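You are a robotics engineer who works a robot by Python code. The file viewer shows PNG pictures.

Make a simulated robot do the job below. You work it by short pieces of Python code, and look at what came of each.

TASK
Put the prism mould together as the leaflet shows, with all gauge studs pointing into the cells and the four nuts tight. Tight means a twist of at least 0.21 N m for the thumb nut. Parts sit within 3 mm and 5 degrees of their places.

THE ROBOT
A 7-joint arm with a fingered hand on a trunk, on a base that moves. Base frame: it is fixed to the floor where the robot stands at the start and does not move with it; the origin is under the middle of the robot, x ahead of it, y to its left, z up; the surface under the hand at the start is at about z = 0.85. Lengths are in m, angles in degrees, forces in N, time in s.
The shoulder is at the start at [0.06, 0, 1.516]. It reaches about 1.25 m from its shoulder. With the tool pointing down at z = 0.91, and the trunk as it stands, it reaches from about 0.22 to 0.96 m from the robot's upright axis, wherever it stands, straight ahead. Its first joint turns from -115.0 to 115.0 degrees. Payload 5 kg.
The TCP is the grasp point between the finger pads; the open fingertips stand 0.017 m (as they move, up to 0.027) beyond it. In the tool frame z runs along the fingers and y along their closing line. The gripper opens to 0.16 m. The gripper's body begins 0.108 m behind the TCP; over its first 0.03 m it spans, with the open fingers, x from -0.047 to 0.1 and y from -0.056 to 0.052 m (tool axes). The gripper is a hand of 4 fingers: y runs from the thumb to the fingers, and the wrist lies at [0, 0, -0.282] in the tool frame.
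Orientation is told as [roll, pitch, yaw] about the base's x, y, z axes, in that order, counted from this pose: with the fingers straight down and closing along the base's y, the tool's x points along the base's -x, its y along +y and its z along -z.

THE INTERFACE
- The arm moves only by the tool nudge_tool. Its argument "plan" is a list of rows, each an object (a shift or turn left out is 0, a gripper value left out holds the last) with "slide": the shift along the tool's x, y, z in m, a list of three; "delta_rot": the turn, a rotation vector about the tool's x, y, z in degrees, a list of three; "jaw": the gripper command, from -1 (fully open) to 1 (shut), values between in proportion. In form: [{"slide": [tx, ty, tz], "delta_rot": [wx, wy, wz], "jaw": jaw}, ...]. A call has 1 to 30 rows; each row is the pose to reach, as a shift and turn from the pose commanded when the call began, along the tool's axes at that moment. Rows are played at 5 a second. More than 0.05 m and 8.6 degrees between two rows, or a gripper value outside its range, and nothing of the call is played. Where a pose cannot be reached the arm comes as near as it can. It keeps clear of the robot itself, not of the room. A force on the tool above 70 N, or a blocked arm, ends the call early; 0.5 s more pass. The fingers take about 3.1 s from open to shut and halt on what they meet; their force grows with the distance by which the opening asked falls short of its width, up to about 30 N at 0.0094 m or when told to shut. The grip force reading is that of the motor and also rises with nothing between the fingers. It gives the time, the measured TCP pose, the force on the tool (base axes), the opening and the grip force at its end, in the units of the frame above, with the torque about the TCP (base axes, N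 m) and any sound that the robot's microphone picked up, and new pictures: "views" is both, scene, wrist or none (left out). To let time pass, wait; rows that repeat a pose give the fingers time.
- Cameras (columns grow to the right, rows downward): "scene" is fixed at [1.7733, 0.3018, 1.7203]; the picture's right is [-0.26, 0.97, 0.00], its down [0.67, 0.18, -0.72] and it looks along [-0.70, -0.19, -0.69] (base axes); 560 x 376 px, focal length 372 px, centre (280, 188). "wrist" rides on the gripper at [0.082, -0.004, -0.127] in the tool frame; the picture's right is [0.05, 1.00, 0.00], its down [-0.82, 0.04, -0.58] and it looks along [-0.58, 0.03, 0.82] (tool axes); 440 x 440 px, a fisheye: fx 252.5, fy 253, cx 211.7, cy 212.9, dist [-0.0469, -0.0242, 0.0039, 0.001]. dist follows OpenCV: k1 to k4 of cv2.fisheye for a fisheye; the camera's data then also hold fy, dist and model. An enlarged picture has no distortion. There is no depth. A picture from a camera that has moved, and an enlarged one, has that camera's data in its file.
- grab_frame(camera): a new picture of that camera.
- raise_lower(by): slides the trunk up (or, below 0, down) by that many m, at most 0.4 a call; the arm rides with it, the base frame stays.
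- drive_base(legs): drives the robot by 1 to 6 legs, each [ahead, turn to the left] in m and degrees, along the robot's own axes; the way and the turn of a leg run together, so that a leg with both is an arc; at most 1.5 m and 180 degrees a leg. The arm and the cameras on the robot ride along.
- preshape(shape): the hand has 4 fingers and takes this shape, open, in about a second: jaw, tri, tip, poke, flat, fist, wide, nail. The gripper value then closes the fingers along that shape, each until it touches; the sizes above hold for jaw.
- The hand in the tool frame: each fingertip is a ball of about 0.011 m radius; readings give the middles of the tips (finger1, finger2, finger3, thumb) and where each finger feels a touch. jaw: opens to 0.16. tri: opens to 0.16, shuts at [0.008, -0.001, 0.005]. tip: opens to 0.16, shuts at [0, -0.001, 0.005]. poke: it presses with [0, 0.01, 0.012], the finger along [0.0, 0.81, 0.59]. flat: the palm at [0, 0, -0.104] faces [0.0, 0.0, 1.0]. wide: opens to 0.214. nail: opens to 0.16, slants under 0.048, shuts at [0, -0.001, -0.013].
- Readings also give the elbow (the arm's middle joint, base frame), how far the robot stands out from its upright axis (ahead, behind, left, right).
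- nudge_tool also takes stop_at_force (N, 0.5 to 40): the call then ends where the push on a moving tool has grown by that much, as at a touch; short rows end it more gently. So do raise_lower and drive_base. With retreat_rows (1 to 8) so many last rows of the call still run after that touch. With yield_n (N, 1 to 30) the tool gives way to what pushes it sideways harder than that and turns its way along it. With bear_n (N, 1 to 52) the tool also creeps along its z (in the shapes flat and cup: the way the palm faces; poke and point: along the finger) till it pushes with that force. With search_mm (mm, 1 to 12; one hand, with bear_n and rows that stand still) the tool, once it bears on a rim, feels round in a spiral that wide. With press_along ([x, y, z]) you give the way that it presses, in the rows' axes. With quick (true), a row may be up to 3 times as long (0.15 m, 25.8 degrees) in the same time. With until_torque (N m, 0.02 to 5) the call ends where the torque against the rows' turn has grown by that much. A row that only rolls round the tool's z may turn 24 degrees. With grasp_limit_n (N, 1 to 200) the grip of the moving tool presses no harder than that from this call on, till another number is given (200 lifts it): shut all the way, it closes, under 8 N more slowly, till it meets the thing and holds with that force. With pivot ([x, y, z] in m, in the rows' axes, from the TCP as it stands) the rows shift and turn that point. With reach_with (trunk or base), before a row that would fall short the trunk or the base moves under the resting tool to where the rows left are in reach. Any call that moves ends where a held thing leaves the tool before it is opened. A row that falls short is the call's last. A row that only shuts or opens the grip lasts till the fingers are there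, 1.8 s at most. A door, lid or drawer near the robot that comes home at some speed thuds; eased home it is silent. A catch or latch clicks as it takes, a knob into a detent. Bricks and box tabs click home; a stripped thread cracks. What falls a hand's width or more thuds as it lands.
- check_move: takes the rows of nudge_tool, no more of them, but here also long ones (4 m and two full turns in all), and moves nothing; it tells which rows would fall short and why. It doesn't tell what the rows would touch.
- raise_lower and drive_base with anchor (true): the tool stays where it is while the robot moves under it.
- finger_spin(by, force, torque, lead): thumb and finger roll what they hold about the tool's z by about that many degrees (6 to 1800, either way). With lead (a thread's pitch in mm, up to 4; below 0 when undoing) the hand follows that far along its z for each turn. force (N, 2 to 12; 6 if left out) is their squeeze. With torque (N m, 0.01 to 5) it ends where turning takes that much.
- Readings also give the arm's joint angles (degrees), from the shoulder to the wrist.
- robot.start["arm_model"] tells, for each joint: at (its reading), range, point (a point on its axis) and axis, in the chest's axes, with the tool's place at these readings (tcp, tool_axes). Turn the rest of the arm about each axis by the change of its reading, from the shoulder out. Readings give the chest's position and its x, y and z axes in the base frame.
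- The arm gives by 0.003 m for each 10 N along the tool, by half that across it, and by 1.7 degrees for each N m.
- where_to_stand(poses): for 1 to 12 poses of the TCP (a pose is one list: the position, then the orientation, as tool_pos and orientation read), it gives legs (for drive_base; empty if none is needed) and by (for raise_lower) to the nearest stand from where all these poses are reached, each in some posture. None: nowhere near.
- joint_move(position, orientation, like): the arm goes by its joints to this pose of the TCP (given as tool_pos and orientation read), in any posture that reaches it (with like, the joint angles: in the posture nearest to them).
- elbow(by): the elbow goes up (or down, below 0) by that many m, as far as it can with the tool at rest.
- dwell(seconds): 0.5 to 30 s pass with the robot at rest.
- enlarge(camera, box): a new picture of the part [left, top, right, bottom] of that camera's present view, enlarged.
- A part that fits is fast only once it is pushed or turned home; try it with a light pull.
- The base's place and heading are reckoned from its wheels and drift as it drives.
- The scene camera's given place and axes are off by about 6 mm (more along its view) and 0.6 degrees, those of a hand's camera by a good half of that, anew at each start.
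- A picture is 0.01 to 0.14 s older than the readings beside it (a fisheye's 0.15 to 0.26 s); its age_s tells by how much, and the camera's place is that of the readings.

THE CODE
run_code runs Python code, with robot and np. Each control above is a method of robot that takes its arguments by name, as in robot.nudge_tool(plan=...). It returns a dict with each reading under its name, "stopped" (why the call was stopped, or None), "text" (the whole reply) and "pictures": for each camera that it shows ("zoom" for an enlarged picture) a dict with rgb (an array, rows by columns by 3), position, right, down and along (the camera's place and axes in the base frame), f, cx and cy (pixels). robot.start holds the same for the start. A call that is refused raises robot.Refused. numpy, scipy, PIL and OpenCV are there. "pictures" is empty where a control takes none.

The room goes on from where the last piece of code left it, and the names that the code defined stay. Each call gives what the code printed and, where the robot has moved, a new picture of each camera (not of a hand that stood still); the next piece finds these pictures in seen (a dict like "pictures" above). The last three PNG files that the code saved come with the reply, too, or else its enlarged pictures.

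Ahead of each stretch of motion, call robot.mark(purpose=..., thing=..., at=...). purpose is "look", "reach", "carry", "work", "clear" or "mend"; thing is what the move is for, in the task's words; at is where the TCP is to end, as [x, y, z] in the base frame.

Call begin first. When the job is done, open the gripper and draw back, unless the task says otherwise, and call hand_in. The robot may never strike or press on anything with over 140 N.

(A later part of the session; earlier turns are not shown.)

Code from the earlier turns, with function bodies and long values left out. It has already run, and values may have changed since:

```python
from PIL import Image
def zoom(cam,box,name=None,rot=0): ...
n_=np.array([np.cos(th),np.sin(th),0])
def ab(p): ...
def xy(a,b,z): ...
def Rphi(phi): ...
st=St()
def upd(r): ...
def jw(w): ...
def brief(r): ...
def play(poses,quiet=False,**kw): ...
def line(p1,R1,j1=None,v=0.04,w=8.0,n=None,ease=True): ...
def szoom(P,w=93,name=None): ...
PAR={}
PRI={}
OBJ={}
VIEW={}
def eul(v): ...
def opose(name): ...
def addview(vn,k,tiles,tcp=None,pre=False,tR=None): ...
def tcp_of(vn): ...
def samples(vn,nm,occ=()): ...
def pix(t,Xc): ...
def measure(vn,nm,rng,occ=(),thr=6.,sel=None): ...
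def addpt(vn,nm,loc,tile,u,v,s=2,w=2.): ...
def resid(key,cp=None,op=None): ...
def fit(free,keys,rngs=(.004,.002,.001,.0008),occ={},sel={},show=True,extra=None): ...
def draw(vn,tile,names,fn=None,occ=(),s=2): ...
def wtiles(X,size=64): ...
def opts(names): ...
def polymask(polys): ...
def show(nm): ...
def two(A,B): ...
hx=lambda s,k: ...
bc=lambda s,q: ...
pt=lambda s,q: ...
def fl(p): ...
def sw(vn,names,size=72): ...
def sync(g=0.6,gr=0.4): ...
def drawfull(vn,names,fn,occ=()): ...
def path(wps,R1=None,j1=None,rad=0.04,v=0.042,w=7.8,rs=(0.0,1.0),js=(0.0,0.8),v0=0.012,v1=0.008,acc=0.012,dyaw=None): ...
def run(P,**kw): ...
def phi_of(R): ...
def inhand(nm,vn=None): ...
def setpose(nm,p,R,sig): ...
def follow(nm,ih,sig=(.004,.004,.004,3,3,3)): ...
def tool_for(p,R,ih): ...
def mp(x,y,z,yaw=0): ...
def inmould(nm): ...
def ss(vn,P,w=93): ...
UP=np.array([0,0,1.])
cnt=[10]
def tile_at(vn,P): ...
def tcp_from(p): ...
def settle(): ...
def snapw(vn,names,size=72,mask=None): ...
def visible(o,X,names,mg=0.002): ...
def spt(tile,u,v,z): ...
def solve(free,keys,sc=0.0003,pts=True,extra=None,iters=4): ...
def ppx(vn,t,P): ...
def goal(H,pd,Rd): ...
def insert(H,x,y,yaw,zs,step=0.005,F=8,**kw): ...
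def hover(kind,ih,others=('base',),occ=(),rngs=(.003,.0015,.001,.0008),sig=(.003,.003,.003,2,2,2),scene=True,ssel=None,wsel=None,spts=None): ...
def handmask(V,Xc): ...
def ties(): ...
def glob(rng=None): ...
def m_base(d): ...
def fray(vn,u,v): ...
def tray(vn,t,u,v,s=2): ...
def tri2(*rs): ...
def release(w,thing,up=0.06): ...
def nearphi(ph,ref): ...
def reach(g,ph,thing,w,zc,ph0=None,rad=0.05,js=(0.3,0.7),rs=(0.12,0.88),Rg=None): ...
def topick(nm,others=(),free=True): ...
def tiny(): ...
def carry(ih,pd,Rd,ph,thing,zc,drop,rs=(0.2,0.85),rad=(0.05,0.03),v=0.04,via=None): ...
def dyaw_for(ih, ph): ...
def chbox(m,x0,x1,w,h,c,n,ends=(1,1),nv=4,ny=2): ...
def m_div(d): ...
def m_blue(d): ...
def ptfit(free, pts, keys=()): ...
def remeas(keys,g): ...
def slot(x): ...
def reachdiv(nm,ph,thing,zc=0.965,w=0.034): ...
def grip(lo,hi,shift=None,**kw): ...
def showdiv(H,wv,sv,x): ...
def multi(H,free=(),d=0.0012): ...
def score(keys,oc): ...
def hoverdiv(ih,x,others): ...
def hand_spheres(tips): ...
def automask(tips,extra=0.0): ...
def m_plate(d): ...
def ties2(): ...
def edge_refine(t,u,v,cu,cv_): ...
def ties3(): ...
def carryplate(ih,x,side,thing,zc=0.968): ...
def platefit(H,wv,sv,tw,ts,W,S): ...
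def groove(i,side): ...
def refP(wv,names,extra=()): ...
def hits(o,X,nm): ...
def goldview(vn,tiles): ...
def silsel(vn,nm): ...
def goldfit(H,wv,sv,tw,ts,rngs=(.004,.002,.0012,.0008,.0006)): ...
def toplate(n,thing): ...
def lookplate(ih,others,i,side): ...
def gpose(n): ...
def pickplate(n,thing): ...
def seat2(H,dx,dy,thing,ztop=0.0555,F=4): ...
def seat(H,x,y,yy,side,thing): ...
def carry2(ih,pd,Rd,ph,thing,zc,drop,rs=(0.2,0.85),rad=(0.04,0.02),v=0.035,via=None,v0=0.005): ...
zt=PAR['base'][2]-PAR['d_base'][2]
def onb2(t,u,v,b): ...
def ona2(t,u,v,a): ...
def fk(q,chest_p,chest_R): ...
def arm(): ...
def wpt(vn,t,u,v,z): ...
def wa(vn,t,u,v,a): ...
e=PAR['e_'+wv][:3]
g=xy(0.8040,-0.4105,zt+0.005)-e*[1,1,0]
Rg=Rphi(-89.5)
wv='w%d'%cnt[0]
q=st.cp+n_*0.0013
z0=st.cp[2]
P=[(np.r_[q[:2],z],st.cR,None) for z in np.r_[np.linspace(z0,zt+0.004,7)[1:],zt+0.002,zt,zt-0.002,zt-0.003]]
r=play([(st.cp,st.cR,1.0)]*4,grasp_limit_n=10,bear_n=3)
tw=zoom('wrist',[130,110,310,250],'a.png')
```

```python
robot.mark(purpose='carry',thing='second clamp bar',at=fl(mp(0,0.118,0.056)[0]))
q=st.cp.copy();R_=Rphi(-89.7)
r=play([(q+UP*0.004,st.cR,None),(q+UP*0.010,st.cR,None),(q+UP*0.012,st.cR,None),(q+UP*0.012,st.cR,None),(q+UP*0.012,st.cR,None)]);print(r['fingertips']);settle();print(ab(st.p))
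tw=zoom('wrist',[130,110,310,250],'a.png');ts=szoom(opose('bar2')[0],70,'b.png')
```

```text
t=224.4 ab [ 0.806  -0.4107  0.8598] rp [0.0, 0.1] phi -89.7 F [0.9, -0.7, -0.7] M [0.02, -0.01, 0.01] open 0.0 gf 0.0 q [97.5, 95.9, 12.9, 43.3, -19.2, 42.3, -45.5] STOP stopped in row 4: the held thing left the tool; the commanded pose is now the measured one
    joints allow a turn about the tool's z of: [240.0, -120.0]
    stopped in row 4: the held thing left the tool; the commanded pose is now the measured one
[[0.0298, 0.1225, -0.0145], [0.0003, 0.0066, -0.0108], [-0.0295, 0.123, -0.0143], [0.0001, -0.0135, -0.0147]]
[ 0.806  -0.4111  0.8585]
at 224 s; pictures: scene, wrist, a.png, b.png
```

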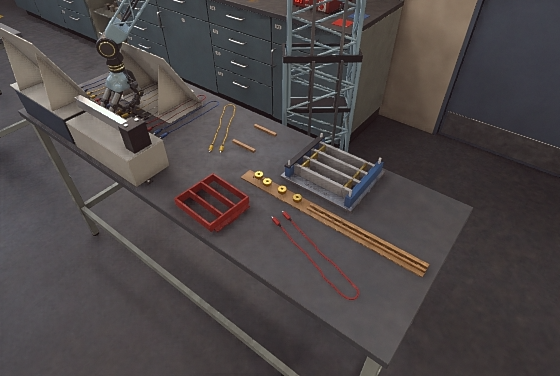

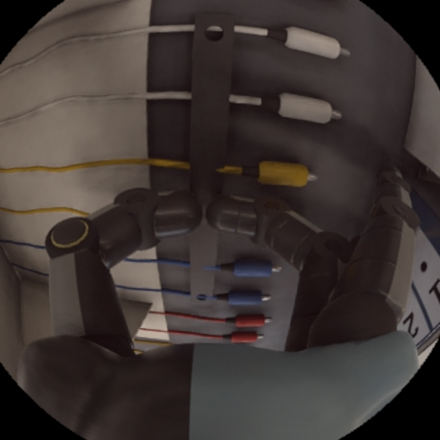

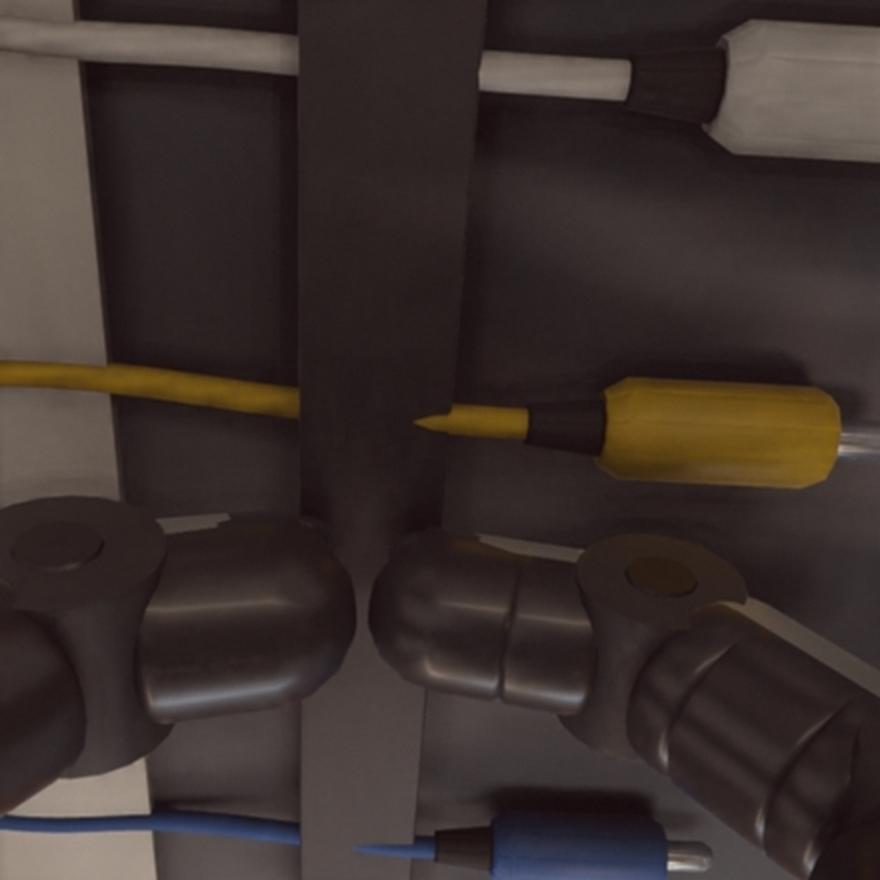

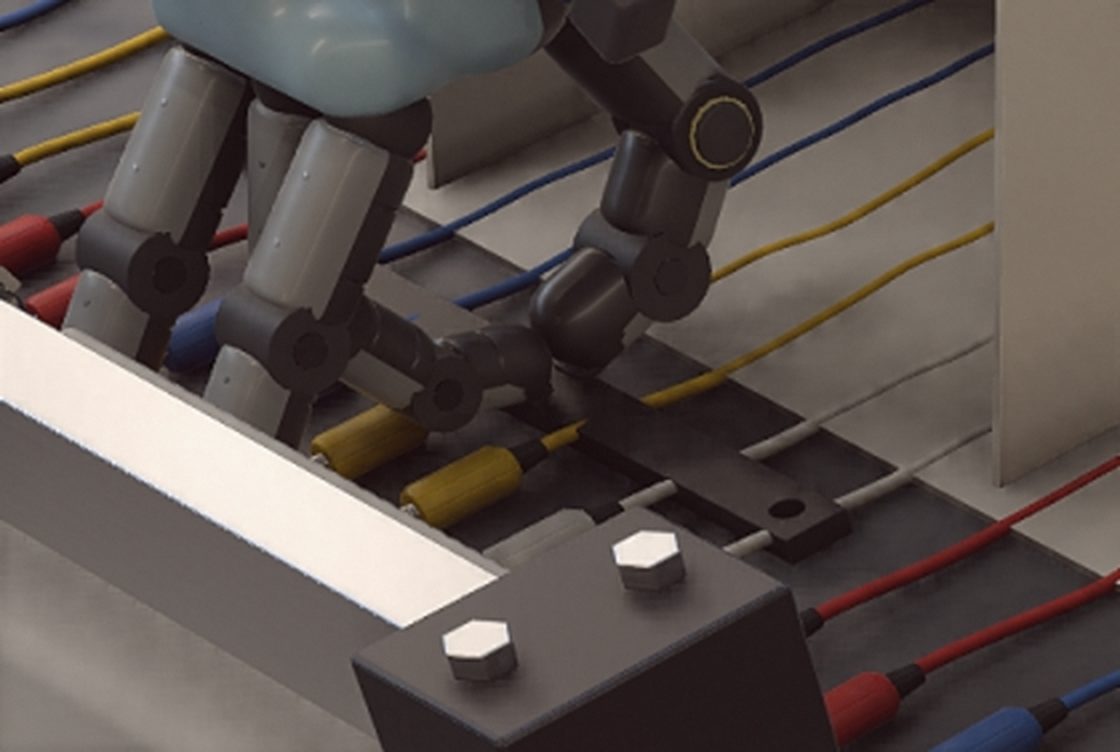

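```python
robot.mark(purpose='mend',thing='second clamp bar',at=fl(opose('bar2')[0]+UP*0.008))
Rg=Rphi(-89.6);q=xy(0.8062,-0.4112,0.897)
r=play(line(q,Rg,None,v=0.015),quiet=True)
r=robot.preshape(shape='tip');upd(r);brief(r);st.jaw=-1.0
P=line(q-UP*0.008,Rg,None,n=13);P=[(p,R,jw(0.032)) for p,R,j in P]
r=play(P);print(r['fingertips']);settle();sync(0.5,0.3)
cnt[0]+=1;wv='w%d'%cnt[0];sw(wv,['bar2']);PRI['e_'+wv][1][:]=[.002,.002,.003,.2,.2,.5]
tw=zoom('wrist',[130,110,310,250]);VIEW[wv]['tiles'].append(tw)
fit(['e_'+wv],[(wv,'bar2')],(.003,.0015,.001,.0007));print(PAR['e_'+wv],inhand('bar2',wv)[0],ab(st.p));draw(wv,tw,['bar2'],'a.png');
```

```text
t=226.6 ab [ 0.8058 -0.4115  0.8968] rp [0.0, 0.1] phi -89.7 F [-0.4, -0.9, -0.8] M [0.05, 0.01, -0.02] open 0.158 gf 0.0 q [97.9, 90.8, 12.5, 49.4, -19.0, 41.3, -44.7]  
t=231.9 ab [ 0.8079 -0.4118  0.8888] rp [0.0, 0.1] phi -89.7 F [-0.2, 0.8, 0.2] M [0.02, -0.01, 0.0] open 0.0321 gf 0.1 q [97.7, 91.9, 12.5, 48.2, -19.0, 41.5, -44.9]  
    joints allow a turn about the tool's z of: [250.0, -90.0]
[[0.0293, 0.1223, -0.0133], [-0.0002, 0.0255, 0.0061], [-0.0294, 0.1225, -0.0139], [0.0001, -0.029, 0.0042]]
w52/bar2:69,0.15
[-0.0023  0.0002  0.0011  0.0163  0.0073  0.2145] [-0.0001 -0.0015  0.0307] [ 0.8073 -0.4113  0.8888]
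at 232 s; pictures: scene, wrist, a.png
```

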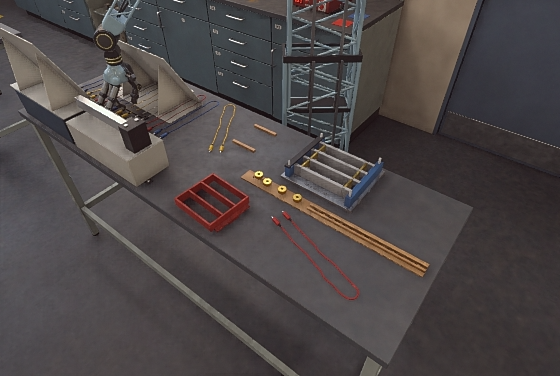

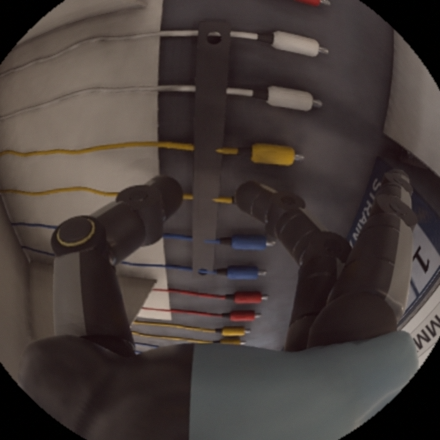

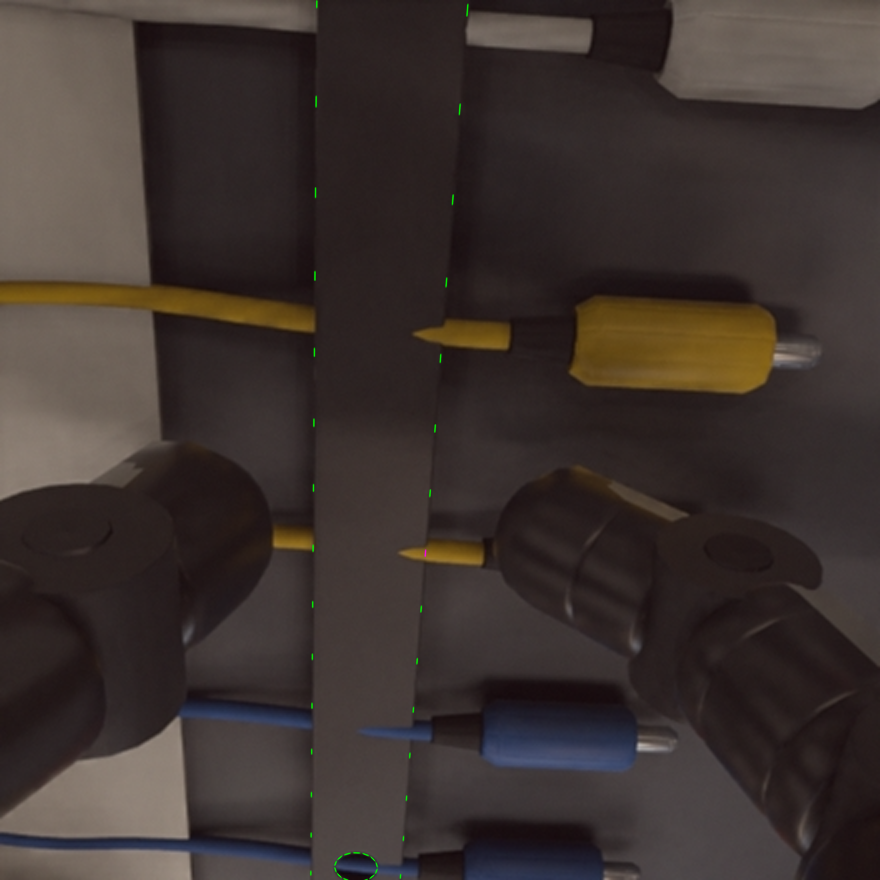

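```python
import inspect
settle()
Image.fromarray(st.w['rgb']).resize((880,880),Image.LANCZOS).save('w.png')
s=robot.grab_frame(camera='scene')['pictures']['scene']
Image.fromarray(s['rgb']).resize((1120,752),Image.LANCZOS).save('s.png')
print(ab(st.p),ab(st.cp),st.r['fingertips'],st.r['wrist_force'],st.r['joint angles'])
print(st.r['text'])
print([k for k in OBJ if not k.startswith('H')])
print(PAR['d_bar'],PAR['d_nut'],PAR['d_hop'])
```

```text
[ 0.8073 -0.4113  0.8888] [ 0.8067 -0.4112  0.8889] [[0.0293, 0.1223, -0.0133], [-0.0002, 0.0255, 0.0061], [-0.0294, 0.1225, -0.0139], [0.0001, -0.029, 0.0042]] [-0.2, 0.8, 0.2] [97.7, 91.9, 12.5, 48.2, -19.0, 41.5, -44.9]
clock: 231.9
tool_pos: [0.5888, -0.6896, 0.8888]
orientation: [0.0, 0.1, -112.2]
wrist_force: [-0.2, 0.8, 0.2]
moment: [0.02, -0.01, 0.0]
opening: 0.0321
gripper_force: 0.1
shape: tip
fingertips: [[0.0293, 0.1223, -0.0133], [-0.0002, 0.0255, 0.0061], [-0.0294, 0.1225, -0.0139], [0.0001, -0.029, 0.0042]]
joint angles: [97.7, 91.9, 12.5, 48.2, -19.0, 41.5, -44.9]
elbow: [0.4703, -0.3732, 1.4869]
joints allow a turn about the tool's z of: [250.0, -90.0]
trunk travel left (down, up): [-0.902, 0.088]
robot x, y, heading: [0.327, 0.0978, 16.7]
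stands out: [0.31, 0.31, 0.35, 0.949]
chest position: [0.326, 0.0983, 1.5478]
chest axes: [[0.9581, 0.2863, 0.0], [-0.2863, 0.9581, 0.0004], [0.0001, -0.0004, 1.0]]
['B1', 'B2', 'bar1', 'base', 'dA', 'dB', 'dC', 'dD', 'g0', 'g1', 'g2', 'g3', 'g4', 'g5', 'n0', 'n1', 'n2', 'n3', 'hop', 'E1', 'E2', 'P0', 'P1', 'P2', 'dD2', 'P3', 'T', 'K1', 'bar2']
[0.112  0.0099 0.0075 0.1    0.0046] [0.0144 0.0042] [0.0809 0.0856 0.0292 0.0059 0.004  0.026  0.0029]
at 232 s; pictures: w.png, s.png
```

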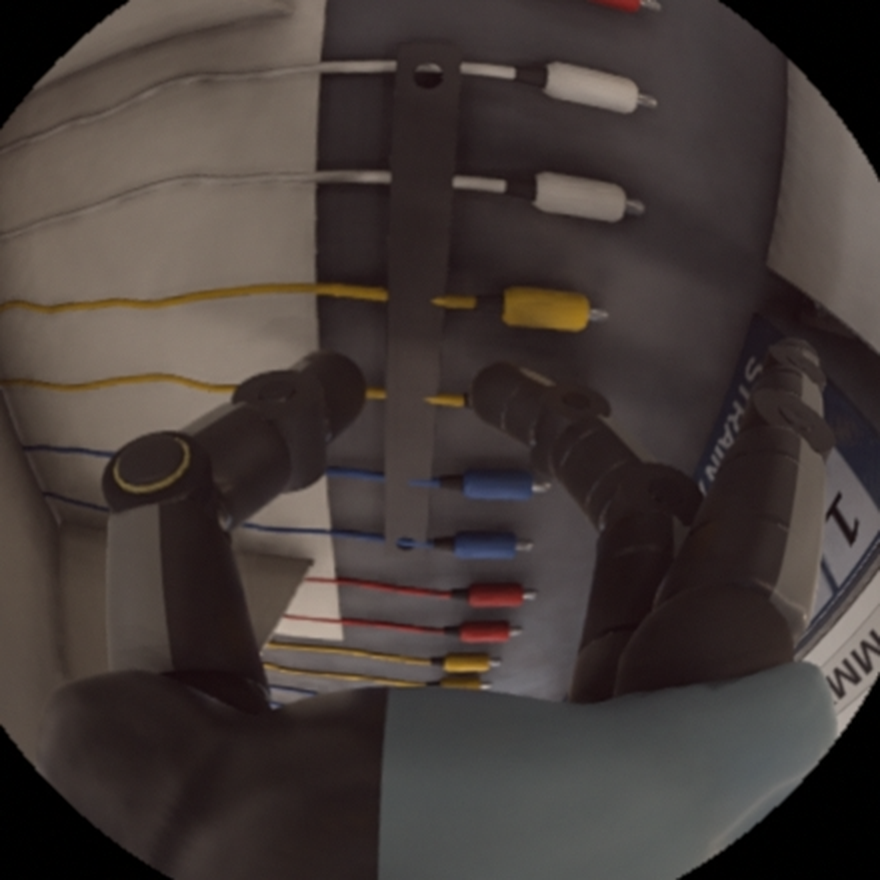

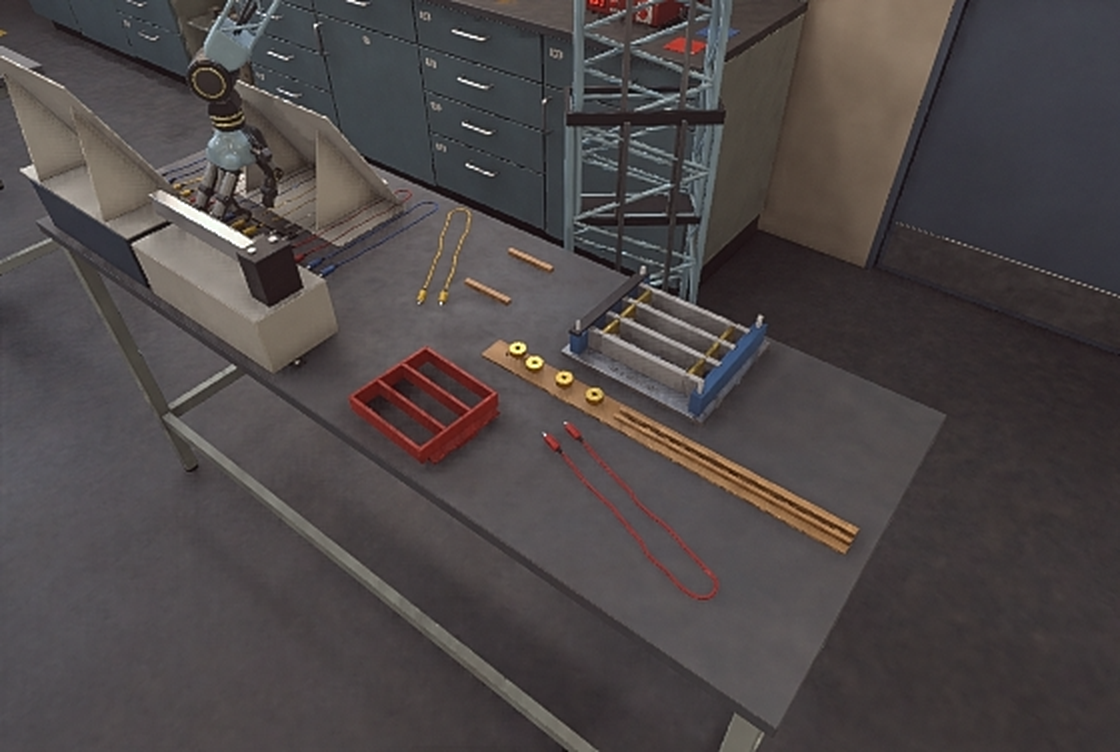

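```python
g=st.cp.copy();g[2]=0.8655
robot.mark(purpose='reach',thing='second clamp bar',at=fl(g))
P=[(np.r_[st.cp[:2],z],st.cR,None) for z in (0.882,0.876,0.872,0.870,0.868,0.8665,0.865,0.8635)]
r=play(P,stop_at_force=5);settle();print(ab(st.p),r['fingertips'])
```

```text
t=233.9 ab [ 0.8073 -0.4117  0.8689] rp [0.0, 0.1] phi -89.7 F [0.4, -0.3, 0.8] M [0.01, 0.04, -0.02] open 0.0321 gf 0.1 q [97.5, 94.5, 12.5, 44.9, -18.8, 42.0, -45.4] STOP stopped in row 6: the force on the tool changed by as much as was asked; the commanded pose now lies on the row's line, as far along as the tool got
    touch: [-, -, -, [-0.0002, -0.0323, 0.0195]]
    joints allow a turn about the tool's z of: [240.0, -110.0]
    stopped in row 6: the force on the tool changed by as much as was asked; the commanded pose now lies on the row's line, as far along as the tool got
[ 0.8053 -0.4123  0.8688] [[0.0293, 0.1223, -0.0133], [-0.0002, 0.0255, 0.0061], [-0.0294, 0.1225, -0.0139], [0.0001, -0.029, 0.0042]]
at 234 s; pictures: scene, wrist
```

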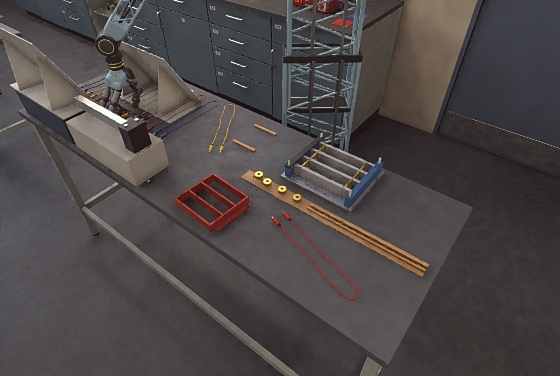

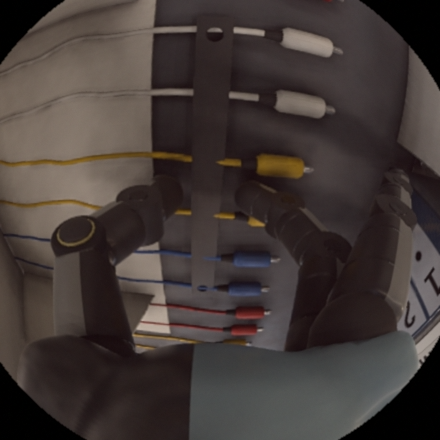

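```python
ih=topick('bar2');tiny()
wv=st.pk[0]
drawfull(wv,['bar2'],'d.png')
print(ab(st.p),ab(st.cp))
```

```text
w53/bar2:68,0.12
e [-0.0004  0.0004  0.0005  0.0624 -0.0229  0.1374] in hand [ 0.     -0.0013  0.0102] [ -0.07  -0.02 179.99]
[ 0.8053 -0.4123  0.8688] [ 0.8073 -0.4117  0.8689]
at 234 s; pictures: a.png, d.png
```

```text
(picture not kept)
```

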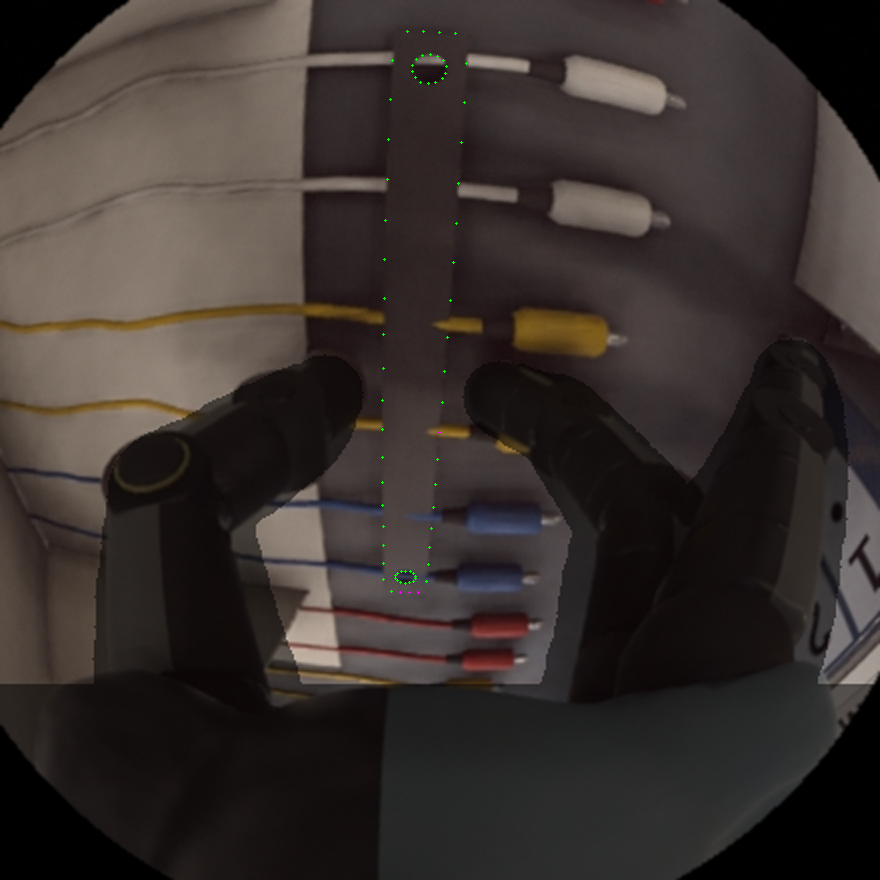

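```python
st.cp=st.p.copy();st.cR=st.R.copy()
r=play([(st.cp,st.cR,None)]*3+[(st.cp,st.cR,1.0)]*2,bear_n=9,grasp_limit_n=18);settle()
print(r['fingertips'],ab(st.p))
Image.fromarray(st.w['rgb']).resize((880,880),Image.LANCZOS).save('w.png')
```

```text
t=235.4 ab [ 0.8046 -0.4122  0.8682] rp [-0.5, -0.1] phi -89.7 F [-2.7, 0.3, 8.0] M [0.1, 0.27, 0.02] open 0.0216 gf 0.0 q [97.3, 94.7, 12.2, 44.6, -18.8, 42.4, -45.3]  
    mean force: [-0.77, 1.35, 7.48]
    touch: [-, -, -, [-0.0002, -0.0275, 0.0192]]
    joints allow a turn about the tool's z of: [240.0, -110.0]
[[0.0302, 0.122, -0.0124], [0.0, 0.019, 0.0062], [-0.0297, 0.1217, -0.0124], [0.0001, -0.0249, 0.0039]] [ 0.8052 -0.4121  0.8686]
at 235 s; pictures: scene, wrist, w.png
```

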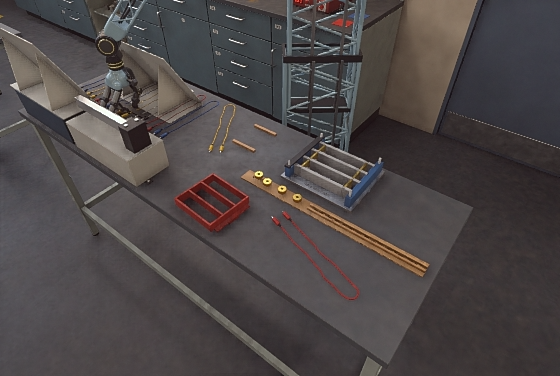

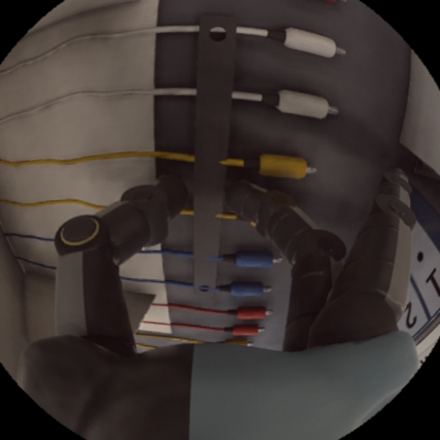

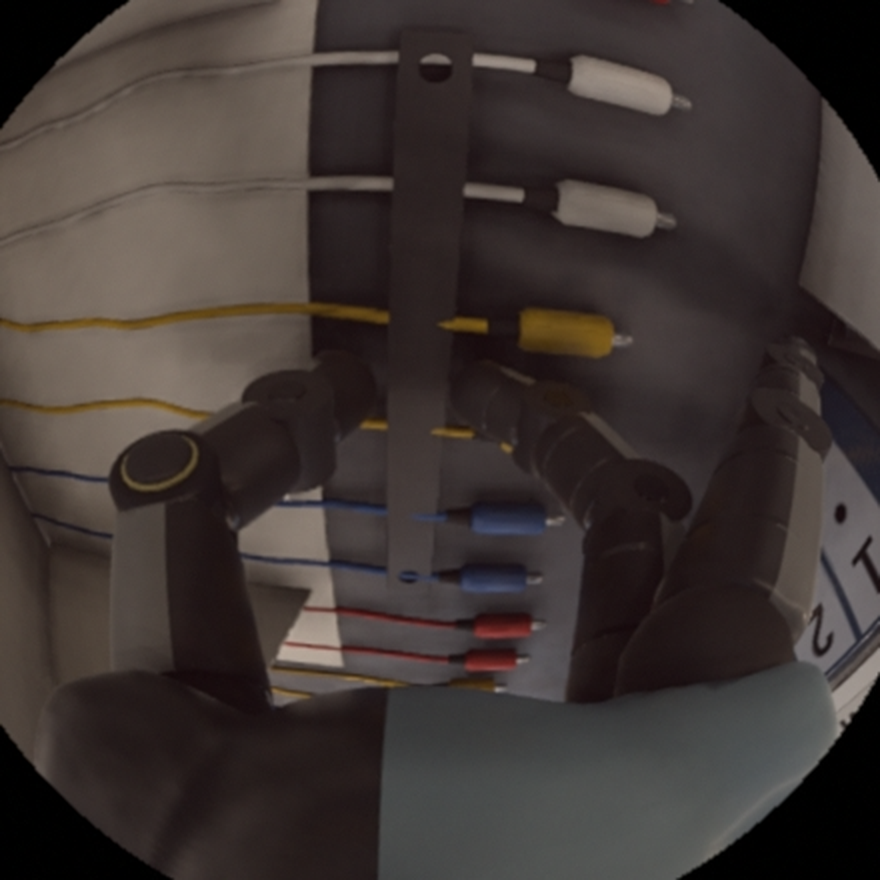

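```python
r=play([(st.cp,st.cR,1.0)]*5,bear_n=9);settle()
print(r['fingertips'],ab(st.p))
Image.fromarray(st.w['rgb']).resize((880,880),Image.LANCZOS).save('w.png')
```

```text
t=236.9 ab [ 0.8044 -0.4121  0.8695] rp [-0.3, 0.0] phi -89.7 F [-2.7, 1.6, 10.5] M [0.08, 0.17, -0.01] open 0.0155 gf 5.1 q [97.3, 94.8, 12.3, 44.4, -18.8, 42.4, -45.4]  
    mean force: [-2.36, 1.53, 8.89]
    touch: [-, [0.0007, 0.009, 0.0095], -, [-0.0001, -0.0175, 0.0156]]
    joints allow a turn about the tool's z of: [240.0, -120.0]
[[0.0303, 0.1192, -0.0097], [0.0005, 0.016, 0.0054], [-0.0303, 0.1152, -0.0063], [0.0001, -0.0191, 0.0042]] [ 0.8052 -0.4127  0.8683]
at 237 s; pictures: scene, wrist, w.png
```

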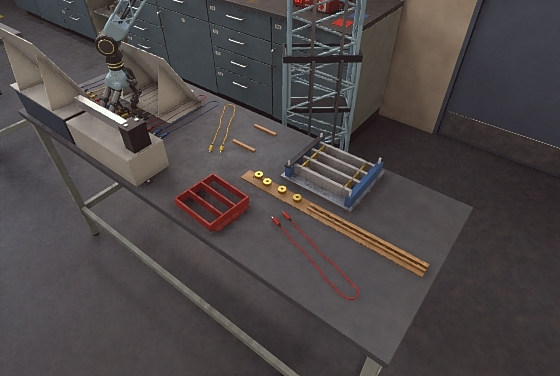

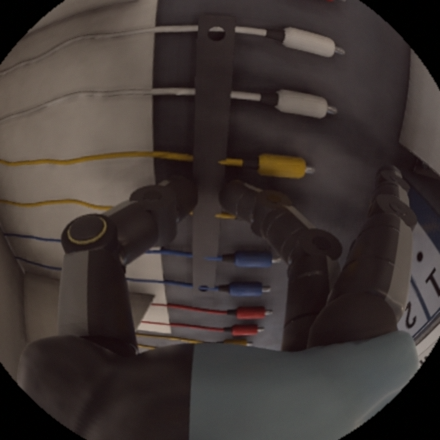

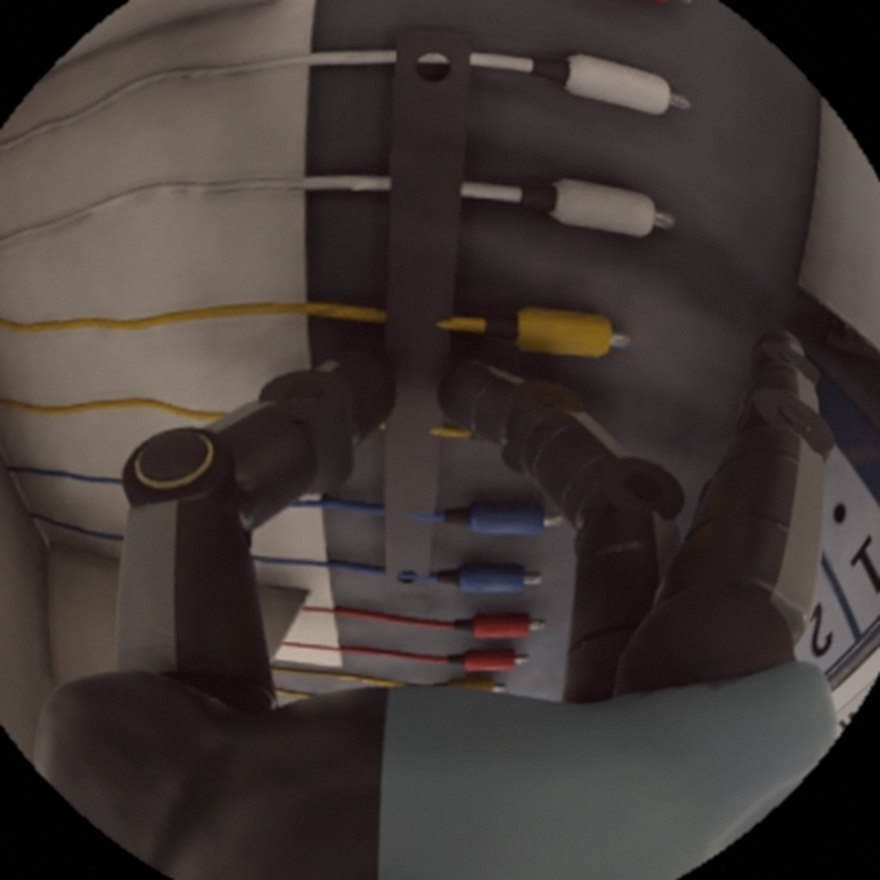

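```python
r=play([(st.cp,st.cR,1.0)]*4,bear_n=9);settle()
print(r['fingertips'],ab(st.p))
Image.fromarray(st.w['rgb']).resize((880,880),Image.LANCZOS).save('w.png')
```

```text
t=237.9 ab [ 0.8046 -0.4122  0.8695] rp [-0.3, 0.0] phi -89.7 F [-1.9, 1.3, 9.0] M [0.06, 0.16, -0.02] open 0.0155 gf 4.6 q [97.3, 94.8, 12.3, 44.3, -18.7, 42.4, -45.4]  
    mean force: [-2.24, 1.61, 8.47]
    touch: [-, [0.0002, 0.0083, 0.01], -, [-0.0005, -0.0181, 0.0146]]
    joints allow a turn about the tool's z of: [240.0, -120.0]
[[0.0299, 0.1171, -0.0083], [0.0005, 0.016, 0.0054], [-0.0303, 0.1152, -0.0063], [0.0001, -0.0191, 0.0042]] [ 0.8053 -0.4128  0.8683]
at 238 s; pictures: scene, wrist, w.png
```

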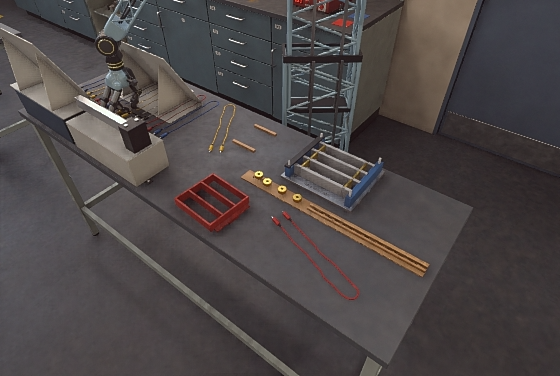

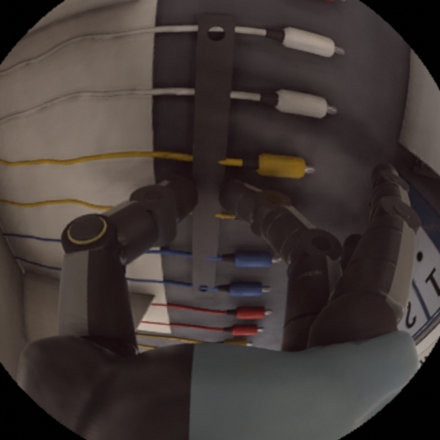

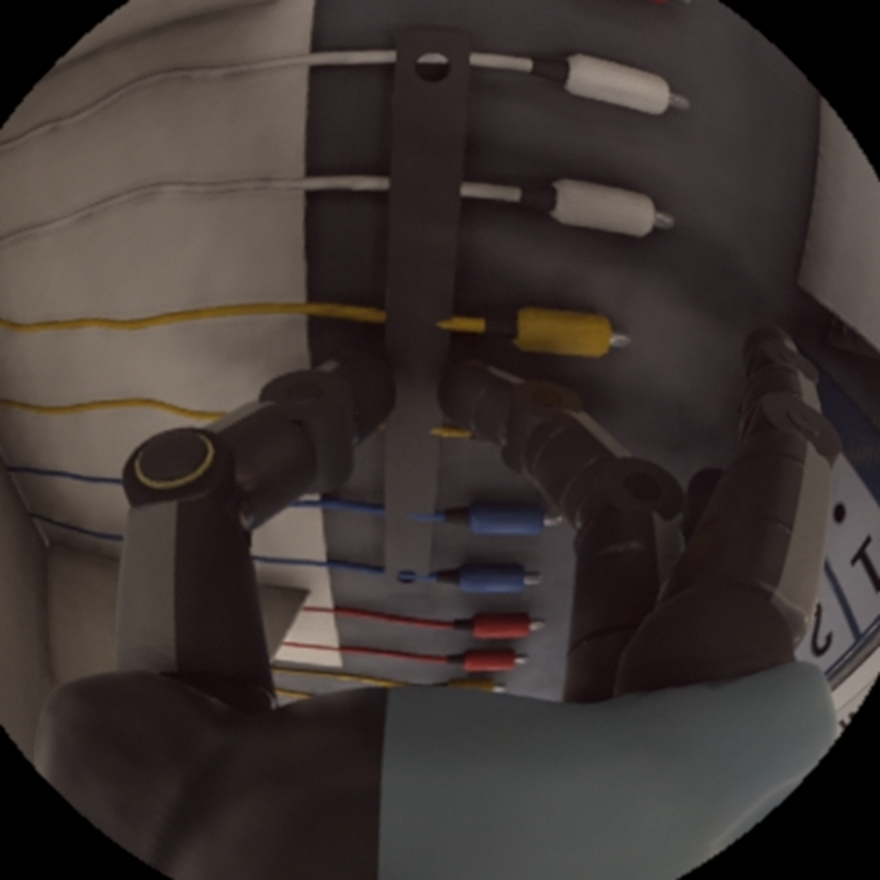

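```python
print([k for k in VIEW][-14:])
print({k:type(v) for k,v in VIEW['w51'].items()})
for k in ['w48','w49','w50','w51','w52']:
    if k in VIEW:
        p,R=tcp_of(k);print(k,ab(p),VIEW[k].get('hand',[0,0,None])[2])
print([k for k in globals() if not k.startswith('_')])
z=zoom('wrist',[130,130,290,290],'z.png')
```

```text
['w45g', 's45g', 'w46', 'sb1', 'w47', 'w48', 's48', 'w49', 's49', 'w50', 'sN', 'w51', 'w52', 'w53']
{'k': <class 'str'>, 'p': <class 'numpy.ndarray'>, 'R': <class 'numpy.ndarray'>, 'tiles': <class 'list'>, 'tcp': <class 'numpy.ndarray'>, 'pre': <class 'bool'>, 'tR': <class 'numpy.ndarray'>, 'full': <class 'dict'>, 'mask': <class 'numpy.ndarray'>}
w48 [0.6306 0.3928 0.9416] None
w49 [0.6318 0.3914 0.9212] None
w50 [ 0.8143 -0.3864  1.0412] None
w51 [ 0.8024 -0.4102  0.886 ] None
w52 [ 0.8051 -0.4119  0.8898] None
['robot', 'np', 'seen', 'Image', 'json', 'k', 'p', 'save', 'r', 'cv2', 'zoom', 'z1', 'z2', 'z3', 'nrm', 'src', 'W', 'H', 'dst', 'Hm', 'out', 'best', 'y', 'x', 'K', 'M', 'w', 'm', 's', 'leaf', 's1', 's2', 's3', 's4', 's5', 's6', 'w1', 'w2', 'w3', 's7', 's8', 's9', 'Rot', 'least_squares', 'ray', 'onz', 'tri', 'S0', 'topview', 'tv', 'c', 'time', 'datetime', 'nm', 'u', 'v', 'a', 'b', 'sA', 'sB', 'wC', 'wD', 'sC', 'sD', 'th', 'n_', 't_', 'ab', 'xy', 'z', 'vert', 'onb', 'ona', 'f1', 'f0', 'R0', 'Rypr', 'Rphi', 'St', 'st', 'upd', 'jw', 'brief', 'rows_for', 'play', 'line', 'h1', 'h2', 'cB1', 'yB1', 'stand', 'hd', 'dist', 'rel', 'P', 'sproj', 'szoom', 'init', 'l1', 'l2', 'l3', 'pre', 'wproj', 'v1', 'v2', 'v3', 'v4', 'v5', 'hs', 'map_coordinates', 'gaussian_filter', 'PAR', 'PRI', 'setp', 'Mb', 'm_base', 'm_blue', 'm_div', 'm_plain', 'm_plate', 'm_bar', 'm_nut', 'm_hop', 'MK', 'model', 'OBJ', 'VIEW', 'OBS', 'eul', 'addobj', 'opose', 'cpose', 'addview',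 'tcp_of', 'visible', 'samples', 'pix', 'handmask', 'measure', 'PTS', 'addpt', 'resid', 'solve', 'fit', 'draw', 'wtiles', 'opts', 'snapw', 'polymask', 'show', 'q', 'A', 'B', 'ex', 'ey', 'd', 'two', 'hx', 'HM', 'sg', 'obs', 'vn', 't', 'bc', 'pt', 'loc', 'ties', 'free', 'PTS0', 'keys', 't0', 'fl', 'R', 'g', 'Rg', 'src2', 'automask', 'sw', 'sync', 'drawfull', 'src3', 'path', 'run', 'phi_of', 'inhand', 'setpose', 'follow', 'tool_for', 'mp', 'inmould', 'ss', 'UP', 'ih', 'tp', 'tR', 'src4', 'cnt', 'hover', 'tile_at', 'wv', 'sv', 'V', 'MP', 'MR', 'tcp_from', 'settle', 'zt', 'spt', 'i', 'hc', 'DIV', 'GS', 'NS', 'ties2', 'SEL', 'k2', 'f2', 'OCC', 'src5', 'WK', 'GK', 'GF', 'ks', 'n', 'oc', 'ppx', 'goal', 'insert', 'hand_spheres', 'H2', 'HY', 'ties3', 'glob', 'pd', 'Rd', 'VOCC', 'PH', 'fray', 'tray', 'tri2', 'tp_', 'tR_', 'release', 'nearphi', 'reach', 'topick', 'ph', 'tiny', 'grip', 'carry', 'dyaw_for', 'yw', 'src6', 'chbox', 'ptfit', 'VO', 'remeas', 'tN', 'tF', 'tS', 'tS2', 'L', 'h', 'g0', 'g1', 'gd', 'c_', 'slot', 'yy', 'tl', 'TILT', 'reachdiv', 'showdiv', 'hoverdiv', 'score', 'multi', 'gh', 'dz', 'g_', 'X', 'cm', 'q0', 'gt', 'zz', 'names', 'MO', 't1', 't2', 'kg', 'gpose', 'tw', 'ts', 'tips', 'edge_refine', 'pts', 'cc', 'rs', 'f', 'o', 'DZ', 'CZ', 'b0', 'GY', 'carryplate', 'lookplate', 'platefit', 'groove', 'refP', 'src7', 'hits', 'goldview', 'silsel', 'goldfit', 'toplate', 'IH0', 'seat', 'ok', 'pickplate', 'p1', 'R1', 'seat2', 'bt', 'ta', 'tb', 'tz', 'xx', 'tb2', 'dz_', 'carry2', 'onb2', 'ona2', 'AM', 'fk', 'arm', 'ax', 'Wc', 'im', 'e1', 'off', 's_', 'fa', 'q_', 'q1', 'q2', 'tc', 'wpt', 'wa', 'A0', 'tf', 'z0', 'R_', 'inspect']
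at 238 s; pictures: z.png
```

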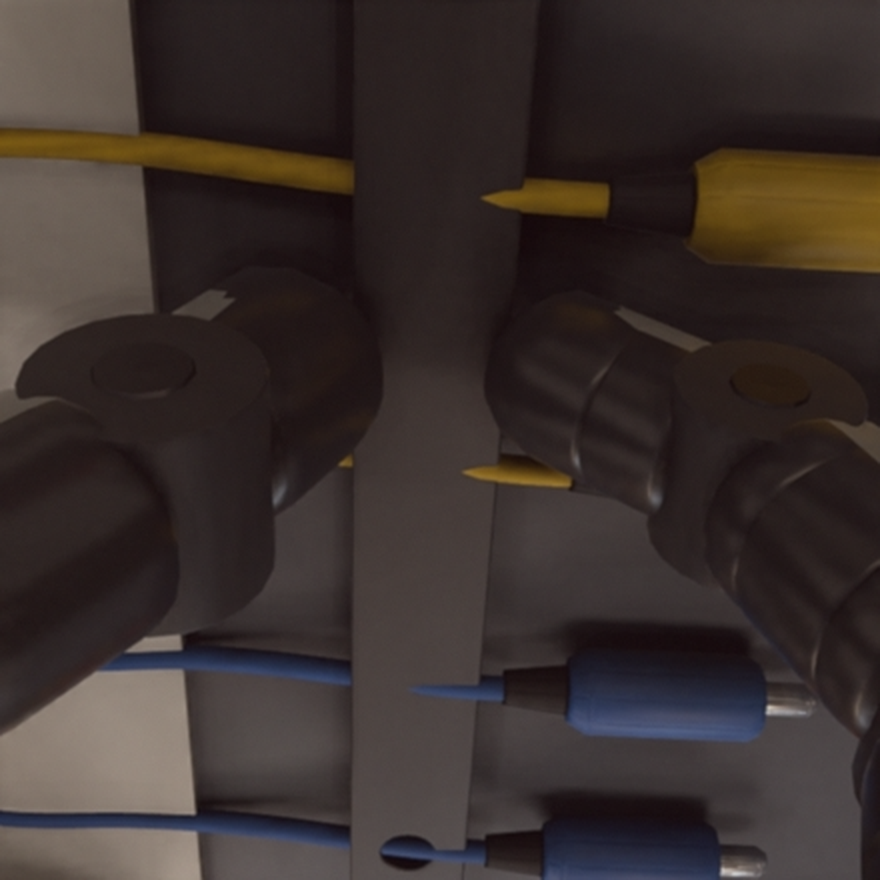

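```python
Image.fromarray(VIEW['w51']['full']['rgb']).resize((880,880),Image.LANCZOS).save('a.png')
Image.fromarray(VIEW['w50']['full']['rgb']).resize((880,880),Image.LANCZOS).save('b.png')
print(robot.start.keys())
print(robot.start['text'])
print(VIEW['sN'].keys(), VIEW['sN'].get('hand'))
```

```text
dict_keys(['stopped', 'text', 'clock', 'tool_pos', 'orientation', 'wrist_force', 'moment', 'opening', 'gripper_force', 'shape', 'fingertips', 'joint angles', 'elbow', 'trunk travel left (down, up)', 'robot x, y, heading', 'stands out', 'chest position', 'chest axes', 'pictures', 'arm_model'])
clock: 0.0
tool_pos: [0.5266, -0.2951, 1.1656]
orientation: [0.0, -0.1, 0.0]
wrist_force: [-0.1, 0.0, 0.9]
moment: [0.01, 0.03, 0.0]
opening: 0.1601
gripper_force: 0.1
shape: jaw
fingertips: [[0.0295, 0.0898, 0.0068], [-0.0002, 0.0895, 0.0068], [-0.0302, 0.0903, 0.0074], [-0.0002, -0.0927, 0.0035]]
joint angles: [36.3, 40.6, 4.7, 119.9, -9.0, 19.8, -114.2]
elbow: [0.3476, -0.2097, 1.8658]
trunk travel left (down, up): [-0.871, 0.119]
robot x, y, heading: [0.0009, 0.0021, -0.0]
stands out: [0.592, 0.31, 0.35, 0.403]
chest position: [-0.0001, -0.0001, 1.5164]
chest axes: [[1.0, 0.0, -0.0001], [0.0, 1.0, 0.0001], [0.0001, -0.0001, 1.0]]
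dict_keys(['k', 'p', 'R', 'tiles', 'tcp', 'pre', 'tR']) None
at 238 s; pictures: a.png, b.png
```

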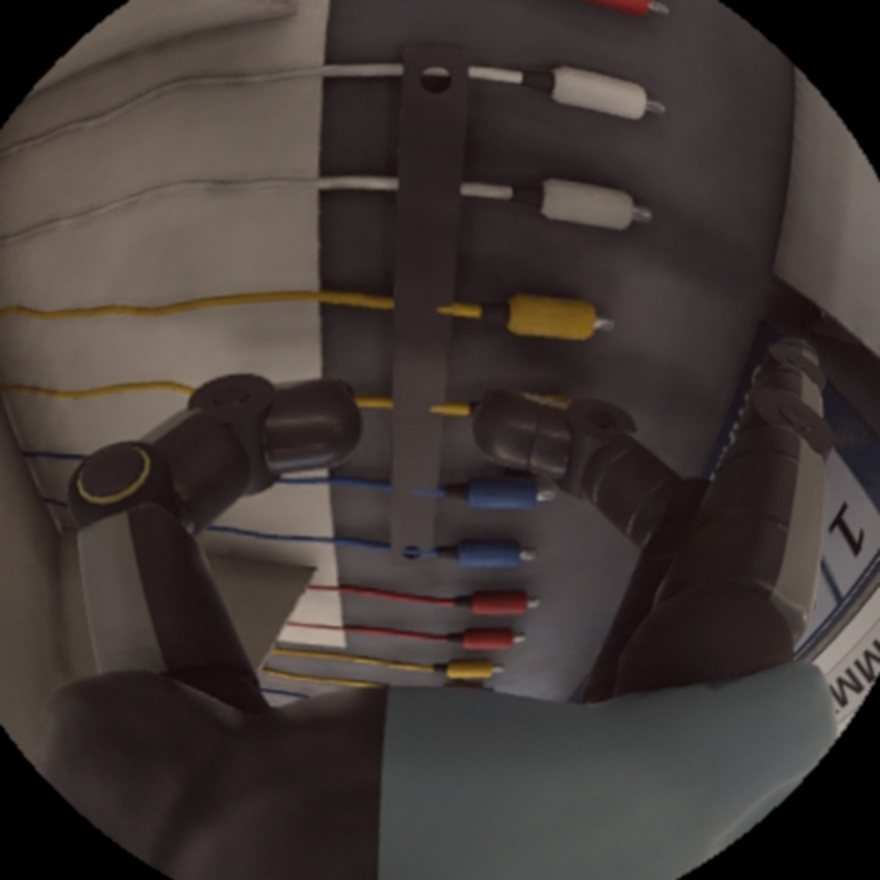

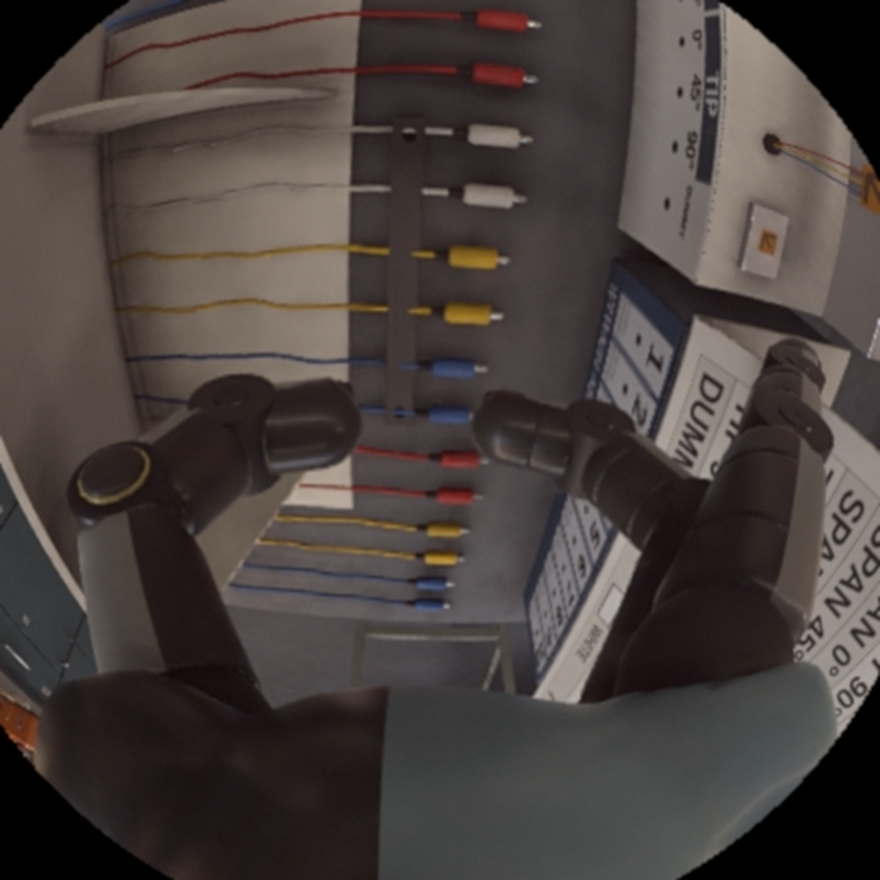

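```python
V=VIEW['w51'];print(len(V['tiles']),[ (t['rgb'].shape, round(t['f'])) for t in V['tiles']])
im=V['full']['rgb'][170:250,120:300].astype(float)
im=np.clip((im/255)**0.6*330,0,255).astype(np.uint8)
Image.fromarray(im).resize((1440,640),Image.BICUBIC).save('a.png')
# tiles that contain the tips
p,R=tcp_of('w51')
best=[]
for nm,q in (('th',[0,-0.02,0.0]),('fi',[0,0.018,0.0])):
    try:
        t=tile_at('w51',p+R@np.array(q));print(nm,ppx('w51',t,p+R@np.array(q)))
        im=np.clip((t['rgb']/255)**0.6*330,0,255).astype(np.uint8)
        Image.fromarray(im).resize((im.shape[1]*2,im.shape[0]*2),Image.BICUBIC).save(nm+'.png')
    except Exception as e: print(e)
```

```text
13 [((440, 440, 3), 657), ((440, 440, 3), 937), ((440, 440, 3), 1240), ((440, 440, 3), 1441), ((440, 440, 3), 1469), ((440, 440, 3), 1359), ((440, 440, 3), 708), ((440, 440, 3), 990), ((440, 440, 3), 1286), ((440, 440, 3), 1469), ((440, 440, 3), 1505), ((440, 440, 3), 1396), ((440, 440, 3), 544)]
th [239.1359 551.9494]
fi [504.8204 563.368 ]
at 238 s; pictures: a.png, th.png, fi.png
```

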